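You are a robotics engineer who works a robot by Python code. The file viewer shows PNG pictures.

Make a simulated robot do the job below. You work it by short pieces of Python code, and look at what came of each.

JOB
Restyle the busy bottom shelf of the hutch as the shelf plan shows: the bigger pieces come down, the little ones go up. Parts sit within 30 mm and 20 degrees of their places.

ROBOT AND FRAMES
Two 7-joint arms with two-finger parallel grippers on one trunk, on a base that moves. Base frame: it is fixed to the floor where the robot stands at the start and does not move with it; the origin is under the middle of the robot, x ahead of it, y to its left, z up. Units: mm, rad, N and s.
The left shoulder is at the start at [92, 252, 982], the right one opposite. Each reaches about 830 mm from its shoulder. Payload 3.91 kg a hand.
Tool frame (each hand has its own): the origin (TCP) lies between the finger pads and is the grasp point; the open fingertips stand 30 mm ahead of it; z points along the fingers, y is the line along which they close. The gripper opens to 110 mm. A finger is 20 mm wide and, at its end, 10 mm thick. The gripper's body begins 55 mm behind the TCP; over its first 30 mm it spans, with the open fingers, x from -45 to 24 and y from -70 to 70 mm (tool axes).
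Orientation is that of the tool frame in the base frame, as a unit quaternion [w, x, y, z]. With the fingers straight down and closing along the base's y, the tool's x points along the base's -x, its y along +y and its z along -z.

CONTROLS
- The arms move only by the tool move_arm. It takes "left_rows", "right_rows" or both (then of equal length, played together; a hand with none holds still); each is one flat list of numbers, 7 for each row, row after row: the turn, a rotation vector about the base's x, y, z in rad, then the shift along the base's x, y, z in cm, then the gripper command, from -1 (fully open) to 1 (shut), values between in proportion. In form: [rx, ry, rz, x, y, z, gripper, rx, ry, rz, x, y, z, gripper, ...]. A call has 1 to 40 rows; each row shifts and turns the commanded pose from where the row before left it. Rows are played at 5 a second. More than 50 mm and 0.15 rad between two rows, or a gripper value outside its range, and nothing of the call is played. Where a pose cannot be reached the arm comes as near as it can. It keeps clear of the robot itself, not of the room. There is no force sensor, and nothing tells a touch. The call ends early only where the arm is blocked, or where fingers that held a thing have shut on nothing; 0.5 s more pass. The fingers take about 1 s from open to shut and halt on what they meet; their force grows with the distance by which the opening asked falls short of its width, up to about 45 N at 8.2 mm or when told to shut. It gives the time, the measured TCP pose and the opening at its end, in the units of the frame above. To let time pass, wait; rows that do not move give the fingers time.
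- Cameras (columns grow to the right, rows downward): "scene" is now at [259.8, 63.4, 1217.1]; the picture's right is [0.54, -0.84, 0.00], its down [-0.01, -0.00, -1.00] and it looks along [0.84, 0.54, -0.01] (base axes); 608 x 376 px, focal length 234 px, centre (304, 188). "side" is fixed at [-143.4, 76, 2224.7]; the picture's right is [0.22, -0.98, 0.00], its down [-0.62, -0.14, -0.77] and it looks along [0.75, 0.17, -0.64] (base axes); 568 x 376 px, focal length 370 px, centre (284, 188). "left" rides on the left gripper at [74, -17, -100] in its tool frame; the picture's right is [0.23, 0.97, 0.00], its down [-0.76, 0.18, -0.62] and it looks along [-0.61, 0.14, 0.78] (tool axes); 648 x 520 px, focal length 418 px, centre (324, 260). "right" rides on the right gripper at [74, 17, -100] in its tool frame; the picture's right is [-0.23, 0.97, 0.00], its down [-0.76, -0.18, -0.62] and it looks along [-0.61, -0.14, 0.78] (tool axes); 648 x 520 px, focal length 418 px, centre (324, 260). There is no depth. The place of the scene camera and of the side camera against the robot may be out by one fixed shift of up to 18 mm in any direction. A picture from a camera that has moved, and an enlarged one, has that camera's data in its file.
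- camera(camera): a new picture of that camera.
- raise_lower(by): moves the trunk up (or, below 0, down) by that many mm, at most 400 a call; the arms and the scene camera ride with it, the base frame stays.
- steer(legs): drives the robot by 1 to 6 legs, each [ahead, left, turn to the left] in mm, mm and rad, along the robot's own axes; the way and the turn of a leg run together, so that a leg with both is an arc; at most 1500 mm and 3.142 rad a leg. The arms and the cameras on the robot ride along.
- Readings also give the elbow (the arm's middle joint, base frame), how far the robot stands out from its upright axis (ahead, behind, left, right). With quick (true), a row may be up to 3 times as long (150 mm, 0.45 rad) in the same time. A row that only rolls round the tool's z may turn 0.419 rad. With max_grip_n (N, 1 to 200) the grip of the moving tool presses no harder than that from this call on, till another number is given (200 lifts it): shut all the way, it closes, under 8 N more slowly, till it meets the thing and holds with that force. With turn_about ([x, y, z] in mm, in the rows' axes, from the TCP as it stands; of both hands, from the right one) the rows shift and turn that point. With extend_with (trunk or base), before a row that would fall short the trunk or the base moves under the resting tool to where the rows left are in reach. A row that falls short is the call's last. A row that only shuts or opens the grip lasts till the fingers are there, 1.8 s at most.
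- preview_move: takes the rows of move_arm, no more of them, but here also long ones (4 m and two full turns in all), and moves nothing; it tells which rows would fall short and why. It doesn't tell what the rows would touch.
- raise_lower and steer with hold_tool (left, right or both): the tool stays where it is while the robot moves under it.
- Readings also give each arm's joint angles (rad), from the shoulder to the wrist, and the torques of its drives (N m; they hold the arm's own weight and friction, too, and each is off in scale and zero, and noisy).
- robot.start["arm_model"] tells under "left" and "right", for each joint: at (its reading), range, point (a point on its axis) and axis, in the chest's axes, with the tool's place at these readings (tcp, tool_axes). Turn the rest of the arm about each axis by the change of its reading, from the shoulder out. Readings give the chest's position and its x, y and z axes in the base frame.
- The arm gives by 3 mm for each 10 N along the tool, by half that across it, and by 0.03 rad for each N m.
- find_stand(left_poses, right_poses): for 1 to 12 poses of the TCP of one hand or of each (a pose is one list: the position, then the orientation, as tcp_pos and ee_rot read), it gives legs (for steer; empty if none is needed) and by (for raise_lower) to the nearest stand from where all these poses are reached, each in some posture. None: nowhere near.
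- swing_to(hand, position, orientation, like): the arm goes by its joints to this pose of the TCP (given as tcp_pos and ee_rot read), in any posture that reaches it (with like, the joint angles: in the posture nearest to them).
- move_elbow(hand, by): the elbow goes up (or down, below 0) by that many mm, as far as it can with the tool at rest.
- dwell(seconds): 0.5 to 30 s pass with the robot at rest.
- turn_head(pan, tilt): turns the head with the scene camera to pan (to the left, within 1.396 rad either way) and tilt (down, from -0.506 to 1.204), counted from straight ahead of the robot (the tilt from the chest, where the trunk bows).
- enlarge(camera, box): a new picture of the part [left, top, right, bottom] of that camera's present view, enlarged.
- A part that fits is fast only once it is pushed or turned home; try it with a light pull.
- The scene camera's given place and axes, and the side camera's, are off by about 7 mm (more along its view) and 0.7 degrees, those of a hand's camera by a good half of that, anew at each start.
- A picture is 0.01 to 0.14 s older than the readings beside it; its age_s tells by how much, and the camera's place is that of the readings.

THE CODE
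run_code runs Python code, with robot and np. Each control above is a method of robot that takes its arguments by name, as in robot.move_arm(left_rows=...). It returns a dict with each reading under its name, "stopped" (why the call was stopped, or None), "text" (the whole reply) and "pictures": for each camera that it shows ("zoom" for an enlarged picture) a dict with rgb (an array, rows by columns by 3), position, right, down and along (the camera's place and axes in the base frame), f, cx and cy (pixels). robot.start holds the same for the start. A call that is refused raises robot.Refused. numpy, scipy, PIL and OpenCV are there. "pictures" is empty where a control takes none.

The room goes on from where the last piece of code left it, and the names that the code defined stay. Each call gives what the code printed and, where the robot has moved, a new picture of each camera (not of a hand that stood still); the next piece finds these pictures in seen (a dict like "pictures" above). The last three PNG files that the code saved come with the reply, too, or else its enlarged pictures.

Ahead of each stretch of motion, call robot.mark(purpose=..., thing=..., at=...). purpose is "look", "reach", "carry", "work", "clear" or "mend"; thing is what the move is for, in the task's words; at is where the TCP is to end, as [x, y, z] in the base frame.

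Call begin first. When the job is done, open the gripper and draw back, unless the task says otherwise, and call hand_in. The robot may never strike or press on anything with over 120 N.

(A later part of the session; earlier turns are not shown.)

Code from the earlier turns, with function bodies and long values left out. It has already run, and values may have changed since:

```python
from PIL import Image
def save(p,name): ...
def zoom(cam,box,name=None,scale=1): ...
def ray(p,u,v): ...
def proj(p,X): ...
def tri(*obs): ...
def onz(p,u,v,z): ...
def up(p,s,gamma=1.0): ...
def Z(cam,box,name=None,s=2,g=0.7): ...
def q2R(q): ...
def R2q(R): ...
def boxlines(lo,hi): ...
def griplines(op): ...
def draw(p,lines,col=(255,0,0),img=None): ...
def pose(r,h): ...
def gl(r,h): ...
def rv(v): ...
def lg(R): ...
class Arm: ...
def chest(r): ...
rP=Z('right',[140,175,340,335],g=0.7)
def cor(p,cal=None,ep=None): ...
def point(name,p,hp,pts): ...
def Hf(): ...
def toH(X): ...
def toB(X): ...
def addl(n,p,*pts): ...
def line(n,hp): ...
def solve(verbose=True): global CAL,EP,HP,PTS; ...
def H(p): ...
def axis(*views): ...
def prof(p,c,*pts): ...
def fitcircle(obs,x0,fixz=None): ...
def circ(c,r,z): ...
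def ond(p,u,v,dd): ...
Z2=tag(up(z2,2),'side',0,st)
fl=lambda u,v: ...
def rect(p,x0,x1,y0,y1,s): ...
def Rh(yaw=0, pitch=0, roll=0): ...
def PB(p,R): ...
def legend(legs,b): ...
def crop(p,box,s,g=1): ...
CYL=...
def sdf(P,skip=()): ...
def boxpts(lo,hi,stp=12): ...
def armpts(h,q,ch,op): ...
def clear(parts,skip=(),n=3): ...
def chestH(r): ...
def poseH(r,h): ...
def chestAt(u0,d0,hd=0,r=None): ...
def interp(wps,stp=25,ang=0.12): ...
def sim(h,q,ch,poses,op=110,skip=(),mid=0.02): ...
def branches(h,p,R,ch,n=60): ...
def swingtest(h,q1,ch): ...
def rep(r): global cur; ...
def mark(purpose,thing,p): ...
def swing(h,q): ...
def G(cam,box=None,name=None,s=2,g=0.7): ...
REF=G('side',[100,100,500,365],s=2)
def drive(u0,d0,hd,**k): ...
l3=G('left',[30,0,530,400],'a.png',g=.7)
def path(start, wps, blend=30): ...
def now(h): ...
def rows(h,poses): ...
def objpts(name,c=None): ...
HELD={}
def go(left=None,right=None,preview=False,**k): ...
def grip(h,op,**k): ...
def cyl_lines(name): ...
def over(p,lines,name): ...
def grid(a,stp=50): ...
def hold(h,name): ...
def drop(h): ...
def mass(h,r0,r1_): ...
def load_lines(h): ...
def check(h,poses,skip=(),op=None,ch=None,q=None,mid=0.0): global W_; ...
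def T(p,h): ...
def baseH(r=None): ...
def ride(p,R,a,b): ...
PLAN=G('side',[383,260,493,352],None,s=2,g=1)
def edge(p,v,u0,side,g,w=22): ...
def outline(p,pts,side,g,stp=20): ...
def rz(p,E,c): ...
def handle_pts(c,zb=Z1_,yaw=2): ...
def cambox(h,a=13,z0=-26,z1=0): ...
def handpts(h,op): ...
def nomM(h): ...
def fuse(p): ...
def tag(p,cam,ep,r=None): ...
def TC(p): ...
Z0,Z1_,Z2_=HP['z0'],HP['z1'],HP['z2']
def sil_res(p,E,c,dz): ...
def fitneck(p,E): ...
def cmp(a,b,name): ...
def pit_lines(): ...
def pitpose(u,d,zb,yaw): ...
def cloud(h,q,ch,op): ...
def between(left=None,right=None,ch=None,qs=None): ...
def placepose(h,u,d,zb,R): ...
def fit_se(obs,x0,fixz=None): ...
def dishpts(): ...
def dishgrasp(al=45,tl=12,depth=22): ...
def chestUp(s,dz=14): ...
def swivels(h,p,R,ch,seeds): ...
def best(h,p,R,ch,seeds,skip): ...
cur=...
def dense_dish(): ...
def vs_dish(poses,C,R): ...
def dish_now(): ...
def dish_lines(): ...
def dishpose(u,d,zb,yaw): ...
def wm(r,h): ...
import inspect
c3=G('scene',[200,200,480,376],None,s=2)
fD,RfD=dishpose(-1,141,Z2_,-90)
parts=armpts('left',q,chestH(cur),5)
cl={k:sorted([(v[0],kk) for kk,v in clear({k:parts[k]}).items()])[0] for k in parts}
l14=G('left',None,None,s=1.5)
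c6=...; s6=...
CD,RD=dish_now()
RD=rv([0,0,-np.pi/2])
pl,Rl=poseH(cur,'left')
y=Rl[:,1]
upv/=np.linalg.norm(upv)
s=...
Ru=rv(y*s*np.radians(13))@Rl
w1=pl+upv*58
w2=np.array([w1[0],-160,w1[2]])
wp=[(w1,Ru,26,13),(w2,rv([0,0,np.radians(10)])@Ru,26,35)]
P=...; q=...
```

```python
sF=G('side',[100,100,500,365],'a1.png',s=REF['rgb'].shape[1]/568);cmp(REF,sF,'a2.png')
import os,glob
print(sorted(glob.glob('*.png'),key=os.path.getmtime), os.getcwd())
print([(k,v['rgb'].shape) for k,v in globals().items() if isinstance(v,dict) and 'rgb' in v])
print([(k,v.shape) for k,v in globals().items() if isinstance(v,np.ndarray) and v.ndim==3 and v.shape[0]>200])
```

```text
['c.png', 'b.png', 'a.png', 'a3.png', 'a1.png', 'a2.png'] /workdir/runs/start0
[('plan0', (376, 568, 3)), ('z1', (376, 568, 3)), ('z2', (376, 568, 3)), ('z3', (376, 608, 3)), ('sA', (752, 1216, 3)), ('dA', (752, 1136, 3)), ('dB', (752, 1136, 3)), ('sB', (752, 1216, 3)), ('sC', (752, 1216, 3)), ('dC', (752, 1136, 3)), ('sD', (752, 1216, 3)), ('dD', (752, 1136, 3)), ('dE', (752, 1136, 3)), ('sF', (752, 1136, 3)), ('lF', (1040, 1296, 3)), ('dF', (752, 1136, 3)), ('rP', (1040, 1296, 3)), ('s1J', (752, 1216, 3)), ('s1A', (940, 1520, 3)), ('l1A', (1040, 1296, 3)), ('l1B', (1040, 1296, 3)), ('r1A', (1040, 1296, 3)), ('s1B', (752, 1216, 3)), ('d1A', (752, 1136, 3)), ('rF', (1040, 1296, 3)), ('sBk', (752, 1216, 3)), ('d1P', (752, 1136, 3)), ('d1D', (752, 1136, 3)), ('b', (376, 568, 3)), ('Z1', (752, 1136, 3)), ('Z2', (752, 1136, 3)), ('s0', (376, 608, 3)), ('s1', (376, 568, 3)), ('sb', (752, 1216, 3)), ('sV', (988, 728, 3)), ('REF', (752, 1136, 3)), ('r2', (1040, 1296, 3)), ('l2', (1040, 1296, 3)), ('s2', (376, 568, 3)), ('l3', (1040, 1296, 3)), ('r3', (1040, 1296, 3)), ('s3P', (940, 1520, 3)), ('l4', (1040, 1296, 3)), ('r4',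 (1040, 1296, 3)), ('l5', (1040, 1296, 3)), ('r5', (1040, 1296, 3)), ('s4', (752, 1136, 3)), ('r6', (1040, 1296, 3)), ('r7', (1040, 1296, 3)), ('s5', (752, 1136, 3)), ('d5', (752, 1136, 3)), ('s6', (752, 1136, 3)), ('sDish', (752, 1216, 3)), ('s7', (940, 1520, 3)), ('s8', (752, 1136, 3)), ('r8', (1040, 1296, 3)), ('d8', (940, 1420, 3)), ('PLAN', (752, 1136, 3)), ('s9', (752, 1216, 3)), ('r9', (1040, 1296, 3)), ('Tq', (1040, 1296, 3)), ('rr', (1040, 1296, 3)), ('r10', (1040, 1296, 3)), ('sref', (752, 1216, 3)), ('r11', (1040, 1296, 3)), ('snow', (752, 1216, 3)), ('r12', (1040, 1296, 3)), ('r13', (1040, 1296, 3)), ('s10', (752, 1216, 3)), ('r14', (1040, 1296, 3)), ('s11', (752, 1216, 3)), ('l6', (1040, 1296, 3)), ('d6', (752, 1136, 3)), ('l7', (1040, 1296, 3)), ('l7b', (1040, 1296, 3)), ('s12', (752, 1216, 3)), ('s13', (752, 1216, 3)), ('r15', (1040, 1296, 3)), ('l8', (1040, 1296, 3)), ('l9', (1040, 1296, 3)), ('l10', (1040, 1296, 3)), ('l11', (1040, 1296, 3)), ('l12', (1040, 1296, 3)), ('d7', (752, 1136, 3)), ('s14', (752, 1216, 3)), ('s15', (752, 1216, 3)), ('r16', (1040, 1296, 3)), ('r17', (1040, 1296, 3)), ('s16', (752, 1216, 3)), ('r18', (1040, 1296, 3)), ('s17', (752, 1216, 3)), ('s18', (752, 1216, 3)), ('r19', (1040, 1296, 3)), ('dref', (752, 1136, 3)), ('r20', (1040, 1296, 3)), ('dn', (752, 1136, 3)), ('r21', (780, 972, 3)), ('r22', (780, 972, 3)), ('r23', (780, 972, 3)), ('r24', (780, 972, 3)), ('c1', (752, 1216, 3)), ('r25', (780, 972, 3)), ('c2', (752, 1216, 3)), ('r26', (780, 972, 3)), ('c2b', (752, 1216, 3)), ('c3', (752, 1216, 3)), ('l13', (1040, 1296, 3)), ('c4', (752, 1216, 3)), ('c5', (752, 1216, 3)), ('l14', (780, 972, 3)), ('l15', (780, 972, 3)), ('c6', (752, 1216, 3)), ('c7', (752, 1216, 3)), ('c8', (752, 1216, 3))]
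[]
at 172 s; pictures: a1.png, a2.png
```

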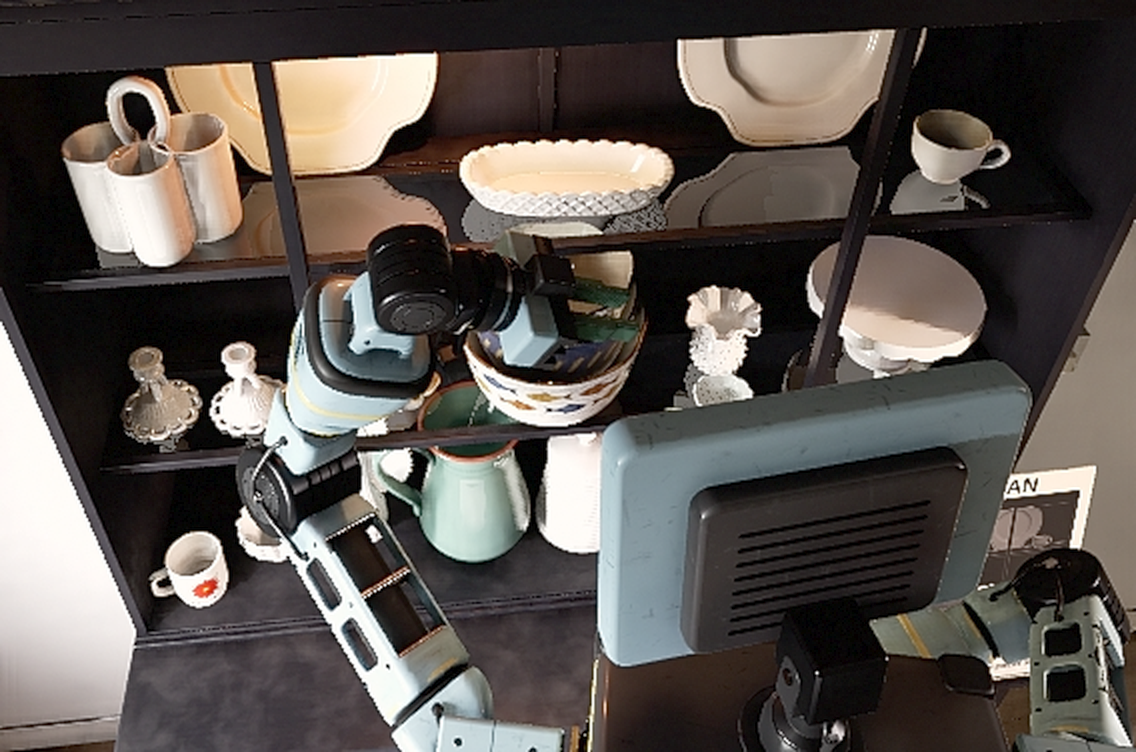

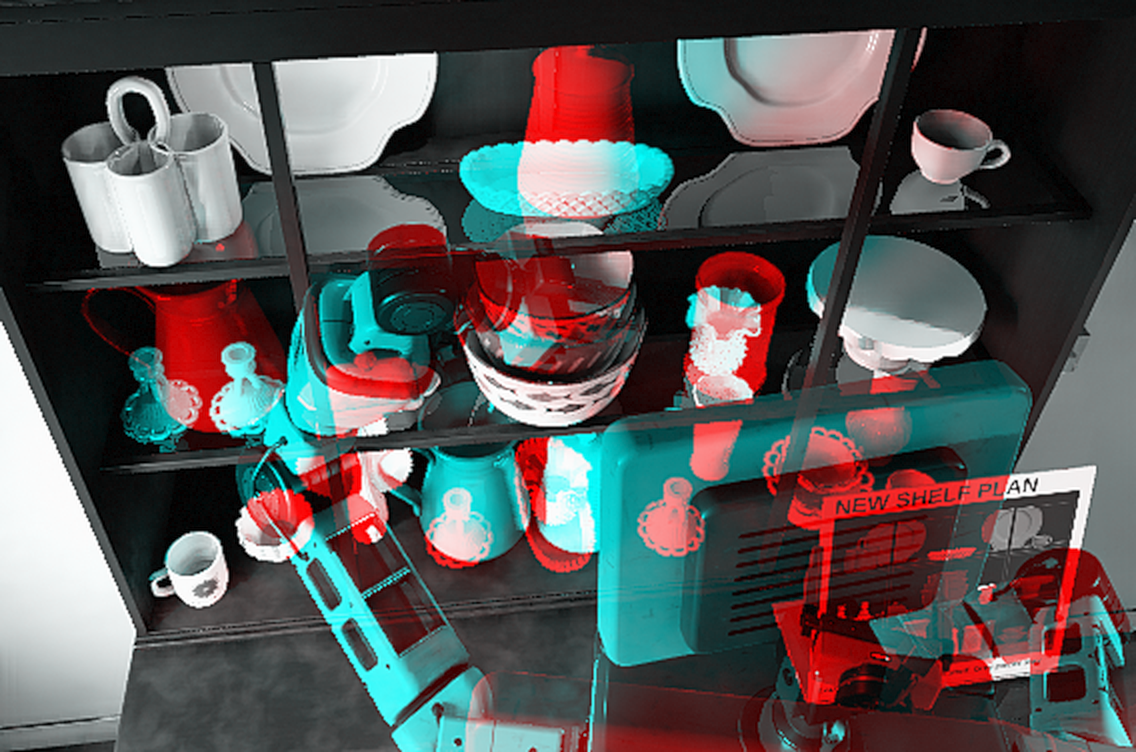

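```python
Image.fromarray(PLAN['rgb'].astype(np.uint8)).save('a1.png')
cF=G('scene',None,None,s=2.5)
L=[]
for n in('cR','cL','vase','jar','crock','pitcher','bud'):L+=cyl_lines(n)[-1:]+cyl_lines(n)[:1]
over(cF,L,'a2.png')
print({k:(round(float(v[0]),1),round(float(v[1]),1)) for k,v in CYL.items()})
```

```text
{'bud': (-284.1, 137.3), 'tall': (264.6, 198.0), 'bowls': (-8.0, 150.0), 'cake': (455.0, 150.0), 'compote': (398.0, 110.0), 'mug': (-519.0, 67.0), 'cups': (-417.0, 140.0), 'crock': (180.1, 125.0), 'vase': (215.6, 132.5), 'cR': (-413.2, 131.2), 'cL': (-529.7, 134.1), 'pitcher': (-122.5, 125.0), 'jar': (42.7, 130.8)}
at 172 s; pictures: a1.png, a2.png
```

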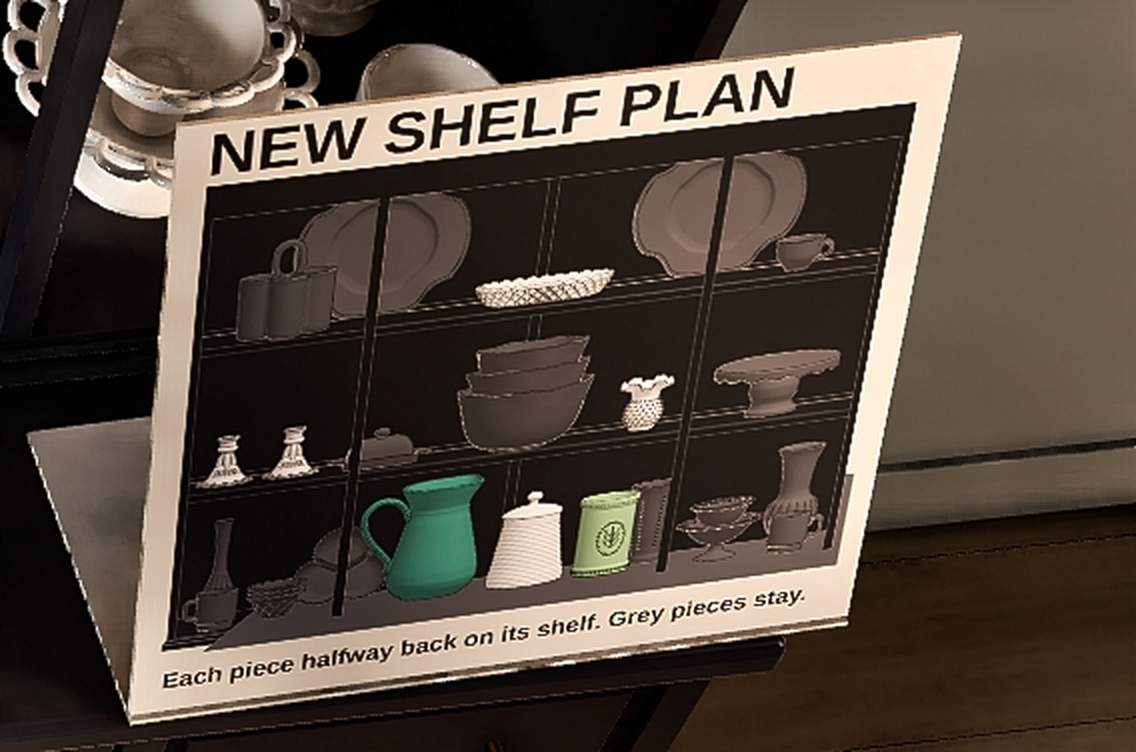

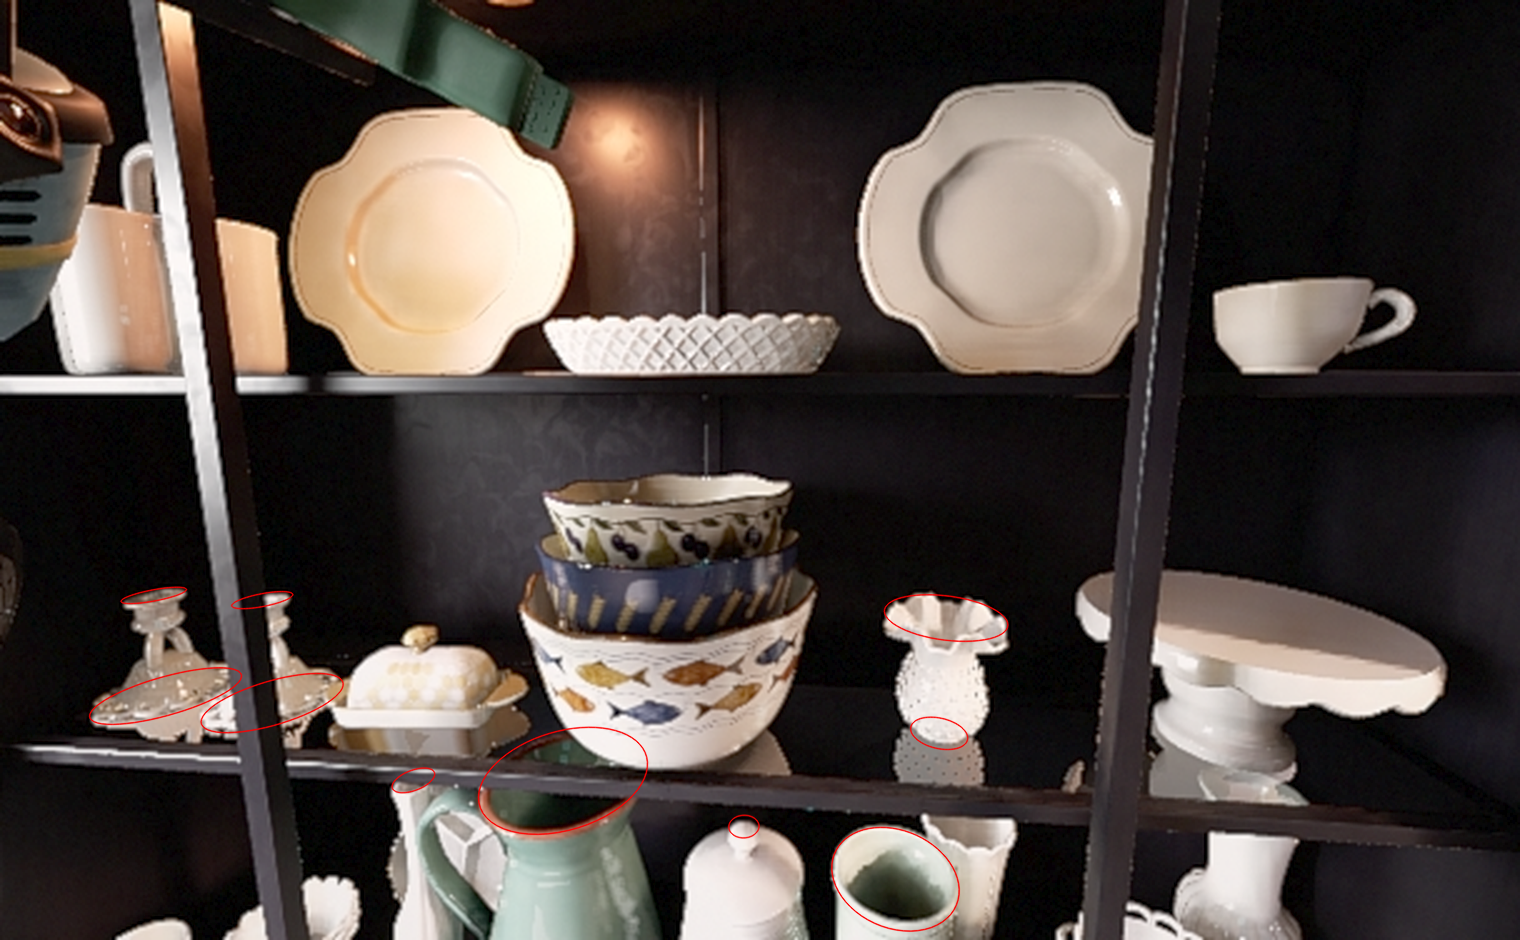

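```python
p=H(c3);px=(890,371)
dr=np.array(p['along'])+np.array(p['right'])*(px[0]-p['cx'])/p['f']+np.array(p['down'])*(px[1]-p['cy'])/p['f'];o=np.array(p['position'])
c=np.array(CYL['crock'][:2]);A_=dr[:2]@dr[:2];B_=2*dr[:2]@(o[:2]-c);C_=(o[:2]-c)@(o[:2]-c)-52**2
t=(-B_-np.sqrt(B_**2-4*A_*C_))/(2*A_);e=o+t*dr;print(e,np.degrees(np.arctan2(e[0]-c[0],-(e[1]-c[1]))))
G('scene',[25,225,155,305],'a1.png',s=2)
G('side',[130,210,220,270],'a2.png',s=2)
Image.fromarray(PLAN['rgb'].astype(np.uint8)[360:620,170:700]).resize((1590,780),Image.LANCZOS).save('a3.png')
```

```text
[185.641  73.306 946.914] 6.102642393645812
at 172 s; pictures: a1.png, a2.png, a3.png
```

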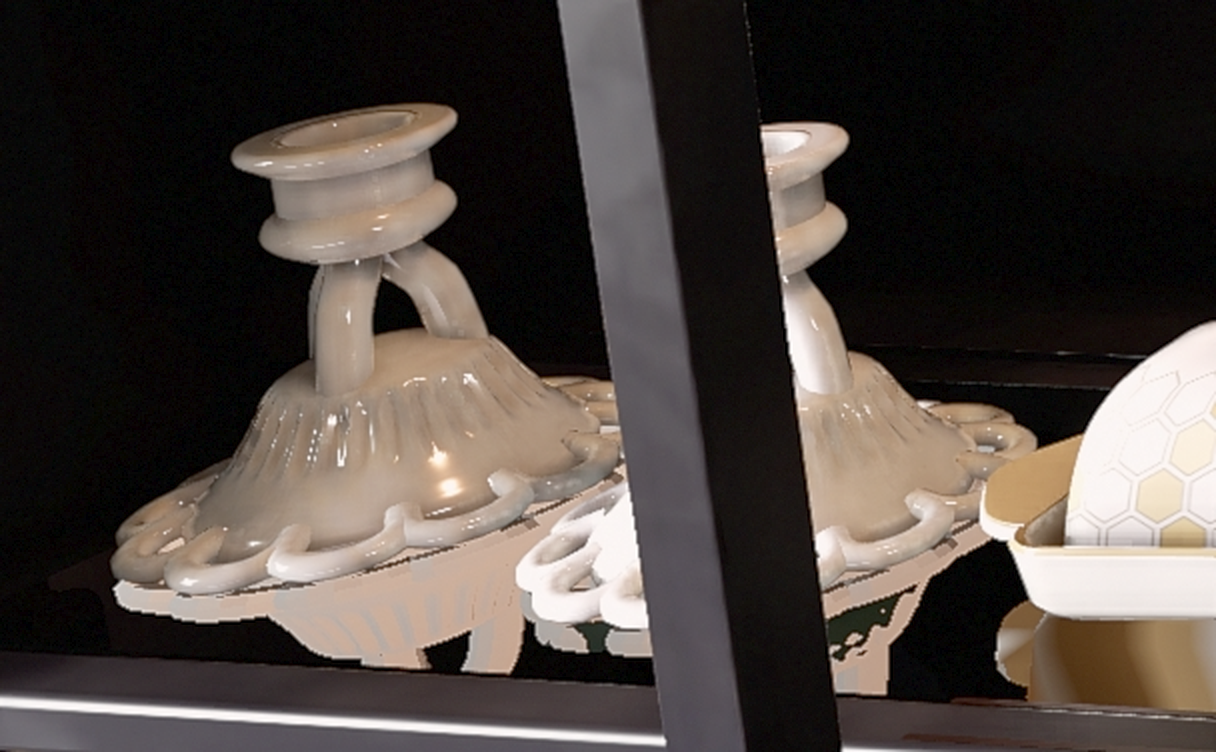

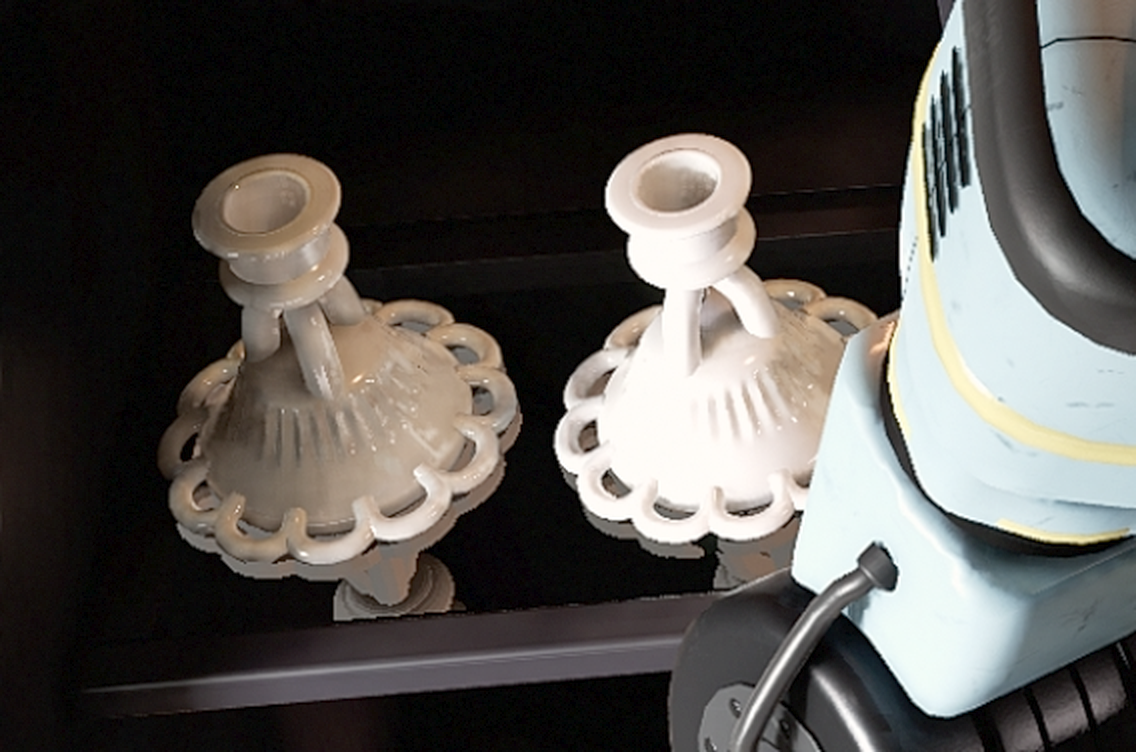

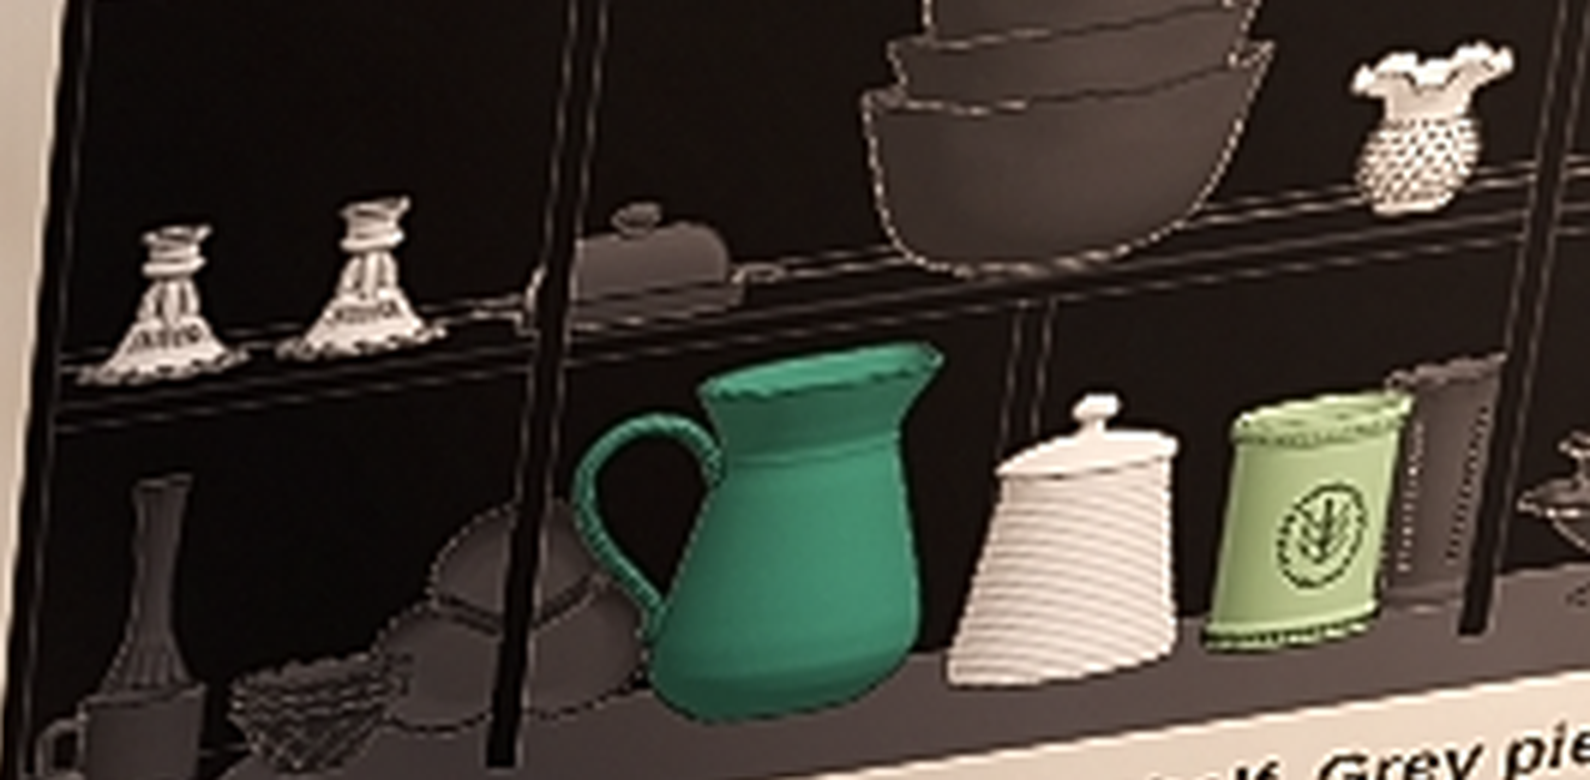

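```python
names=['plan0','z1','z2','z3','Z1','Z2','rP','s3P','d1P','sB','sC','sD']
W=Image.new('RGB',(1600,840))
for i,n in enumerate(names):
    W.paste(Image.fromarray(globals()[n]['rgb'].astype(np.uint8)).resize((400,280)),((i%4)*400,(i//4)*280))
W.save('a1.png')
```

```text
at 172 s; pictures: a1.png
```

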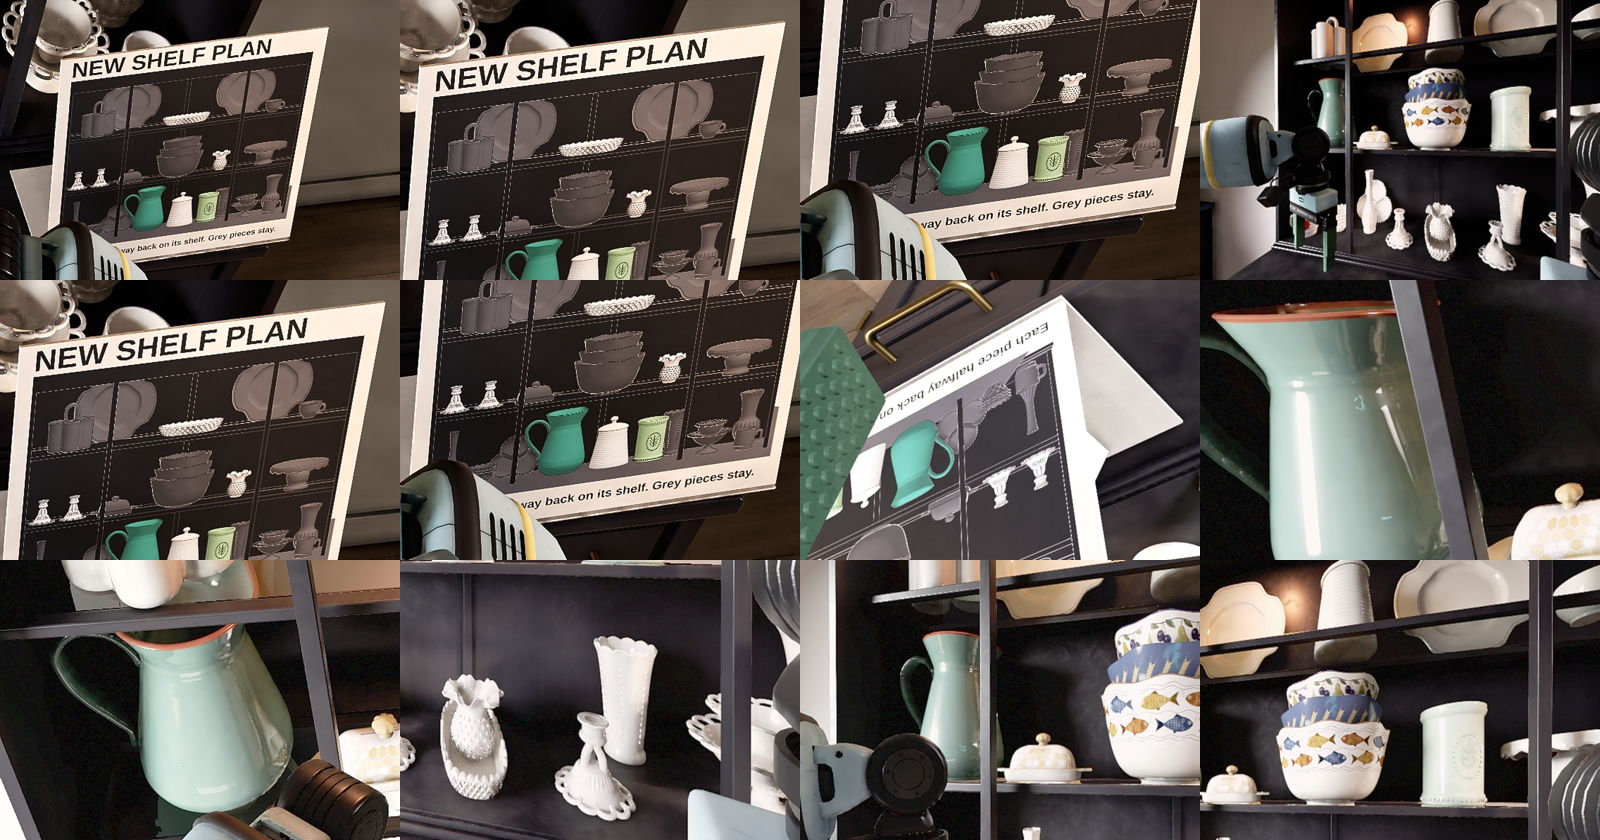

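```python
im=Image.fromarray(rP['rgb'].astype(np.uint8)).crop((540,580,880,880)).rotate(152,Image.BICUBIC).resize((1360,1200),Image.LANCZOS)
Image.fromarray((255*(np.array(im)/255.)**2.5).astype(np.uint8)).save('a1.png')
Image.fromarray(Z2['rgb'].astype(np.uint8)).crop((100,250,300,380)).resize((1400,910),Image.LANCZOS).save('a2.png')
sc=G('side',[130,210,220,270],None,s=2);p=H(sc)
def onplane(p,px,z):
    dr=np.array(p['along'])+np.array(p['right'])*(px[0]-p['cx'])/p['f']+np.array(p['down'])*(px[1]-p['cy'])/p['f'];o=np.array(p['position']);return o+dr*(z-o[2])/dr[2]
for top,legs in[((267,203),[(327,385),(261,350),(352,316)]),((678,183),[(682,362),(762,328)])]:
    c=onplane(p,top,Z1_+102);print(c.round(1))
    for l in legs:
        e=onplane(p,l,Z1_+42)-c;print('  ',e.round(1),round(np.degrees(np.arctan2(e[0],-e[1]))))
```

```text
[-526.5  130.3 1270.1]
   [  6.1 -15.5 -60. ] 22
   [-15.    0.5 -60. ] -92
   [  9.3  11.3 -60. ] 141
[-411.7  125.7 1270.1]
   [ -7.6 -13.  -60. ] -30
   [ 14.4  -2.  -60. ] 82
at 172 s; pictures: a1.png, a2.png
```

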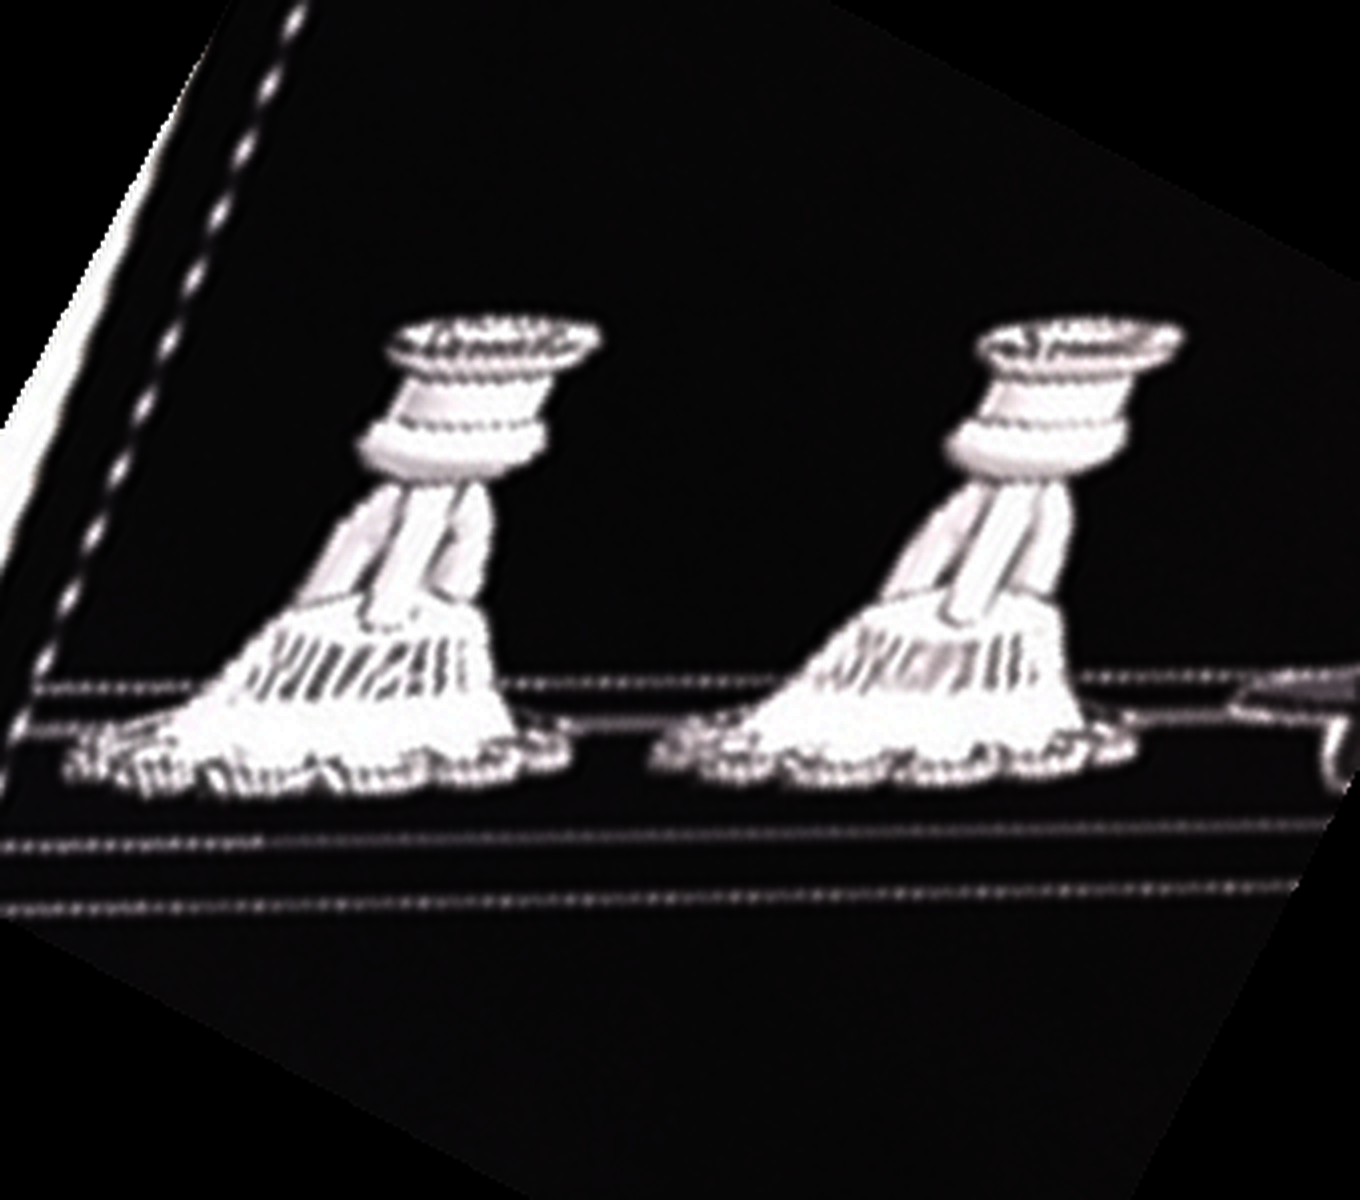

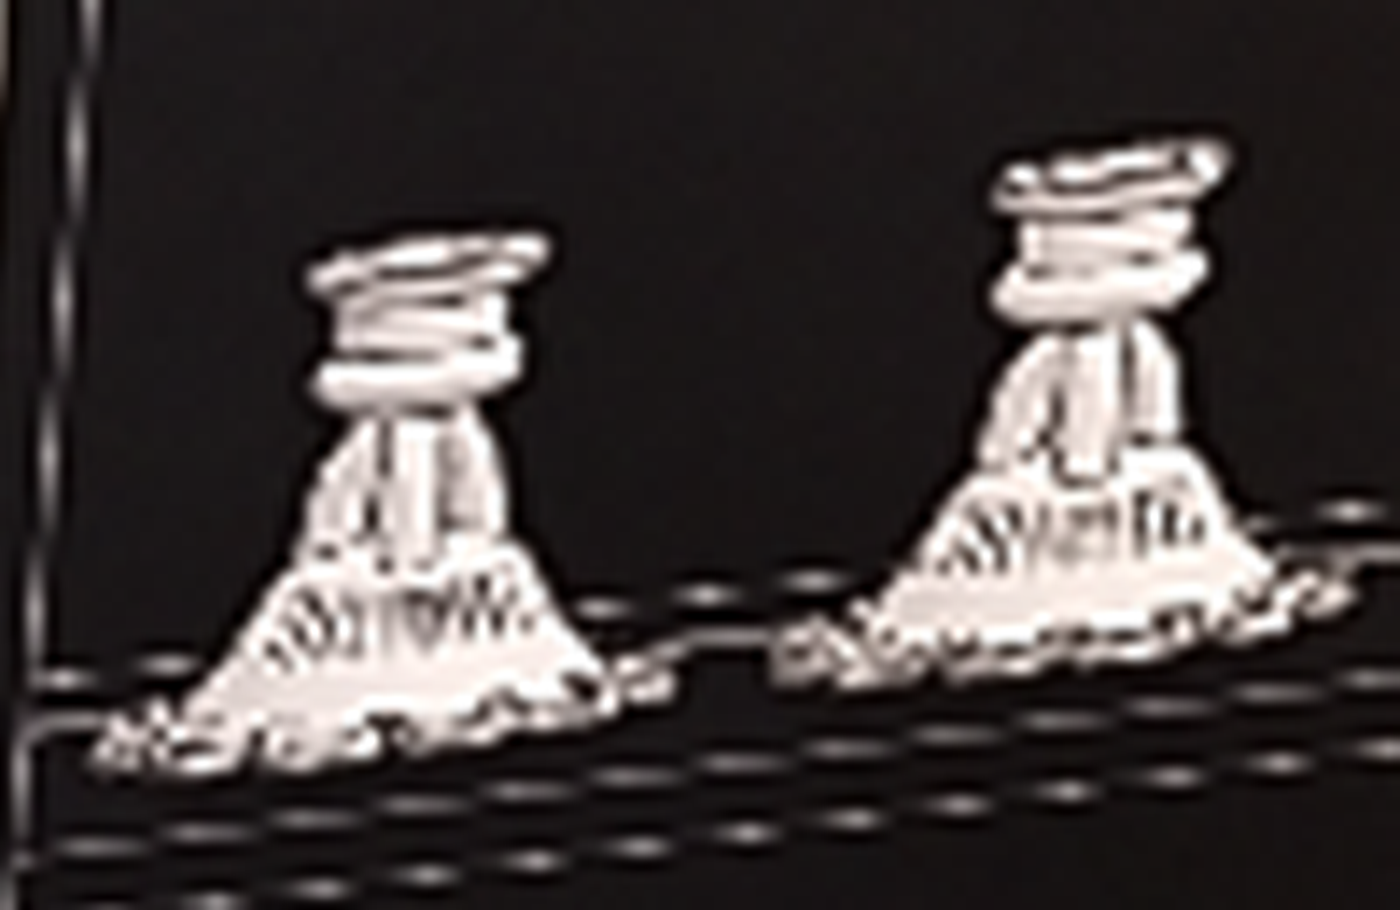

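```python
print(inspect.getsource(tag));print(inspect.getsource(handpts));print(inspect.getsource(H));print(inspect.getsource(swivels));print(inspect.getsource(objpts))
names=['l2','l3','l4','l5','l6','l7','r8','r9','r10','r11','r12','r13']
W=Image.new('RGB',(1600,960))
for i,n in enumerate(names):
    W.paste(Image.fromarray(globals()[n]['rgb'].astype(np.uint8)).resize((400,320)),((i%4)*400,(i//4)*320))
W.save('a1.png')
print([k for k in l3.keys()])
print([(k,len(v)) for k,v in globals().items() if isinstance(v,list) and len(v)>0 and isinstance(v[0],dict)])
```

```text
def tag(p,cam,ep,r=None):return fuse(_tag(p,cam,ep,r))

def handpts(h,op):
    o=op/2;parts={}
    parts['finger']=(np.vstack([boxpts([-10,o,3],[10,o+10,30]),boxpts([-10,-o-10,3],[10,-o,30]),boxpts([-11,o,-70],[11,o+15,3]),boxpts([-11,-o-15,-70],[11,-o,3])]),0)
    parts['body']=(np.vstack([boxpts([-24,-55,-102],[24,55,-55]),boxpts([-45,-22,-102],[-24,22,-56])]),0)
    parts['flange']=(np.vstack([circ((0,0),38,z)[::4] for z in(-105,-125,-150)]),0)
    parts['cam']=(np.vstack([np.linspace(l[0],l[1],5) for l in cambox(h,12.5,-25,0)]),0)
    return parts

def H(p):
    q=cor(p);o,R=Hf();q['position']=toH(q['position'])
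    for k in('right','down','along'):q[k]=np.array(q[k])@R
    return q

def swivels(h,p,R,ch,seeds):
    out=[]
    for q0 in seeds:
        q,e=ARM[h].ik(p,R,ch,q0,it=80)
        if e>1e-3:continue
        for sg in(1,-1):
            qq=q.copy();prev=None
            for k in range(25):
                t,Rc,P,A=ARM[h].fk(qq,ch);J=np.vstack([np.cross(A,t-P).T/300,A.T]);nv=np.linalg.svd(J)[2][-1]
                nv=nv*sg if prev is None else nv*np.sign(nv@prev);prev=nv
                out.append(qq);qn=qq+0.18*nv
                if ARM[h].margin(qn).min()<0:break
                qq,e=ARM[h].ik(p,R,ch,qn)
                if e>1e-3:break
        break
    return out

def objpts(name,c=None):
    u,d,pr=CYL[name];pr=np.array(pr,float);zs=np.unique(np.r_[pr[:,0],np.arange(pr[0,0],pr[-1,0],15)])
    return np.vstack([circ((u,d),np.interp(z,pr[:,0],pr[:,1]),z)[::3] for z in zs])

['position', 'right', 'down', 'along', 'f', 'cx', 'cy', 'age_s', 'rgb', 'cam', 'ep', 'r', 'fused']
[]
at 172 s; pictures: a1.png
```

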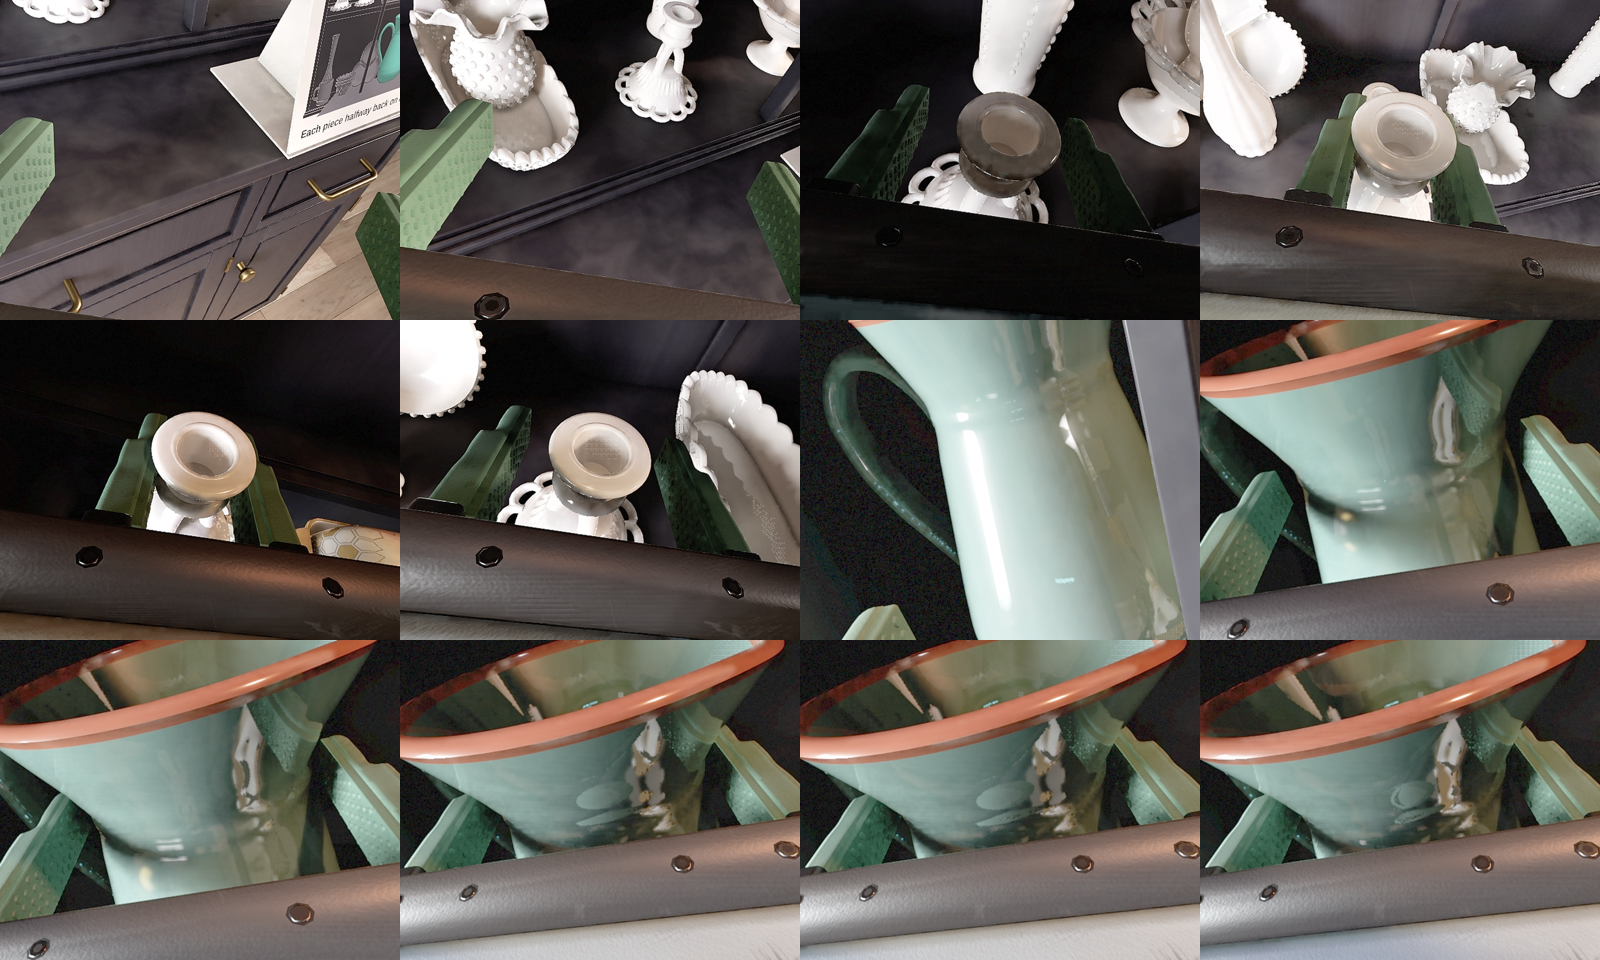

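```python
keep=cur
for n in ['l4','l5','l6','l7','l7b']:
    r=globals()[n]['r'];t,R=poseH(r,'left');z=R[:,2];yaw=np.degrees(np.arctan2(-z[0],z[1]));pit=np.degrees(np.arcsin(-z[2]))
    print(n,r['time'],np.round(baseH(r),1),r['trunk travel left (down, up)'],t.round(1),round(yaw,1),round(pit,1),r['left_opening'],np.round(r['left_joint angles'],2))
print([ (j['range']) for j in robot.start['arm_model']['left']['joints']] if 'joints' in robot.start['arm_model']['left'] else robot.start['arm_model']['left'])
G('side',[325,190,385,235],'a1.png',s=1.5)
Image.fromarray(Z2['rgb'].astype(np.uint8)).crop((700,180,850,290)).resize((1200,880),Image.LANCZOS).save('a2.png')
G('scene',[325,228,435,300],'a3.png',s=1.5)
```

```text
l4 24.2 [-121.  -508.4  -17. ] [-500.0, 14.0] [176.6  93.4 938.3] -34.7 19.9 72.1 [ 1.19 -0.18 -1.33  0.74 -0.29 -0.59 -1.74]
l5 30.1 [-121.  -508.4  -17. ] [-500.0, 14.0] [-185.9  -13.2 1049.7] -20.4 19.9 34.0 [ 0.94  0.95 -1.18  2.37 -0.14 -1.3  -1.78]
l6 82.4 [-254.2 -510.2   -0.8] [-500.0, 14.0] [-412.2  130.2 1247.7] 5.2 19.6 34.0 [ 1.54  0.52 -1.08  1.73  0.31 -1.42 -2.07]
l7 89.1 [-254.1 -510.2   -0.8] [-500.0, 14.0] [-146.7  106.5  941.1] -9.6 19.9 69.9 [ 1.1  -0.11 -1.32  1.02 -0.35 -0.94 -1.72]
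l7b 91.1 [-254.2 -510.2   -0.8] [-500.0, 14.0] [-147.1  106.5  941.1] -9.7 20.1 34.1 [ 1.1  -0.11 -1.32  1.03 -0.35 -0.94 -1.72]
{'at': [0.37682, 2.08462, 0.56566, 1.84813, 2.11883, -1.6619, 0.51732], 'range': [[-1.15192, 2.96706], [-0.40143, 2.56563], [-2.56563, 2.56563], [0.03491, 2.51327], [-2.86234, 2.86234], [-2.00713, 2.00713], [-3.00197, 3.00197]], 'point': [[20.0, 182.0, 0.0], [20.0, 252.0, 0.0], [1.9, 338.9, 45.6], [-21.8, 533.9, 174.5], [40.9, 508.5, 251.9], [174.4, 405.8, 375.4], [207.3, 405.8, 331.3]], 'axis': [[0.0, -1.0, 0.0], [0.9298, 0.0, 0.368], [0.1809, -0.8708, -0.4571], [0.7689, 0.415, -0.4863], [-0.6393, 0.4918, -0.5911], [-0.3954, -0.8696, -0.2958], [-0.5986, -0.0003, 0.8011]], 'slides': [False, False, False, False, False, False, False], 'tcp': [288.1, 405.9, 223.2], 'tool_axes': [[-0.8011, -0.0008, -0.5986], [-0.0008, 1.0, -0.0002], [0.5986, 0.0003, -0.8011]]}
at 172 s; pictures: a1.png, a2.png, a3.png
```

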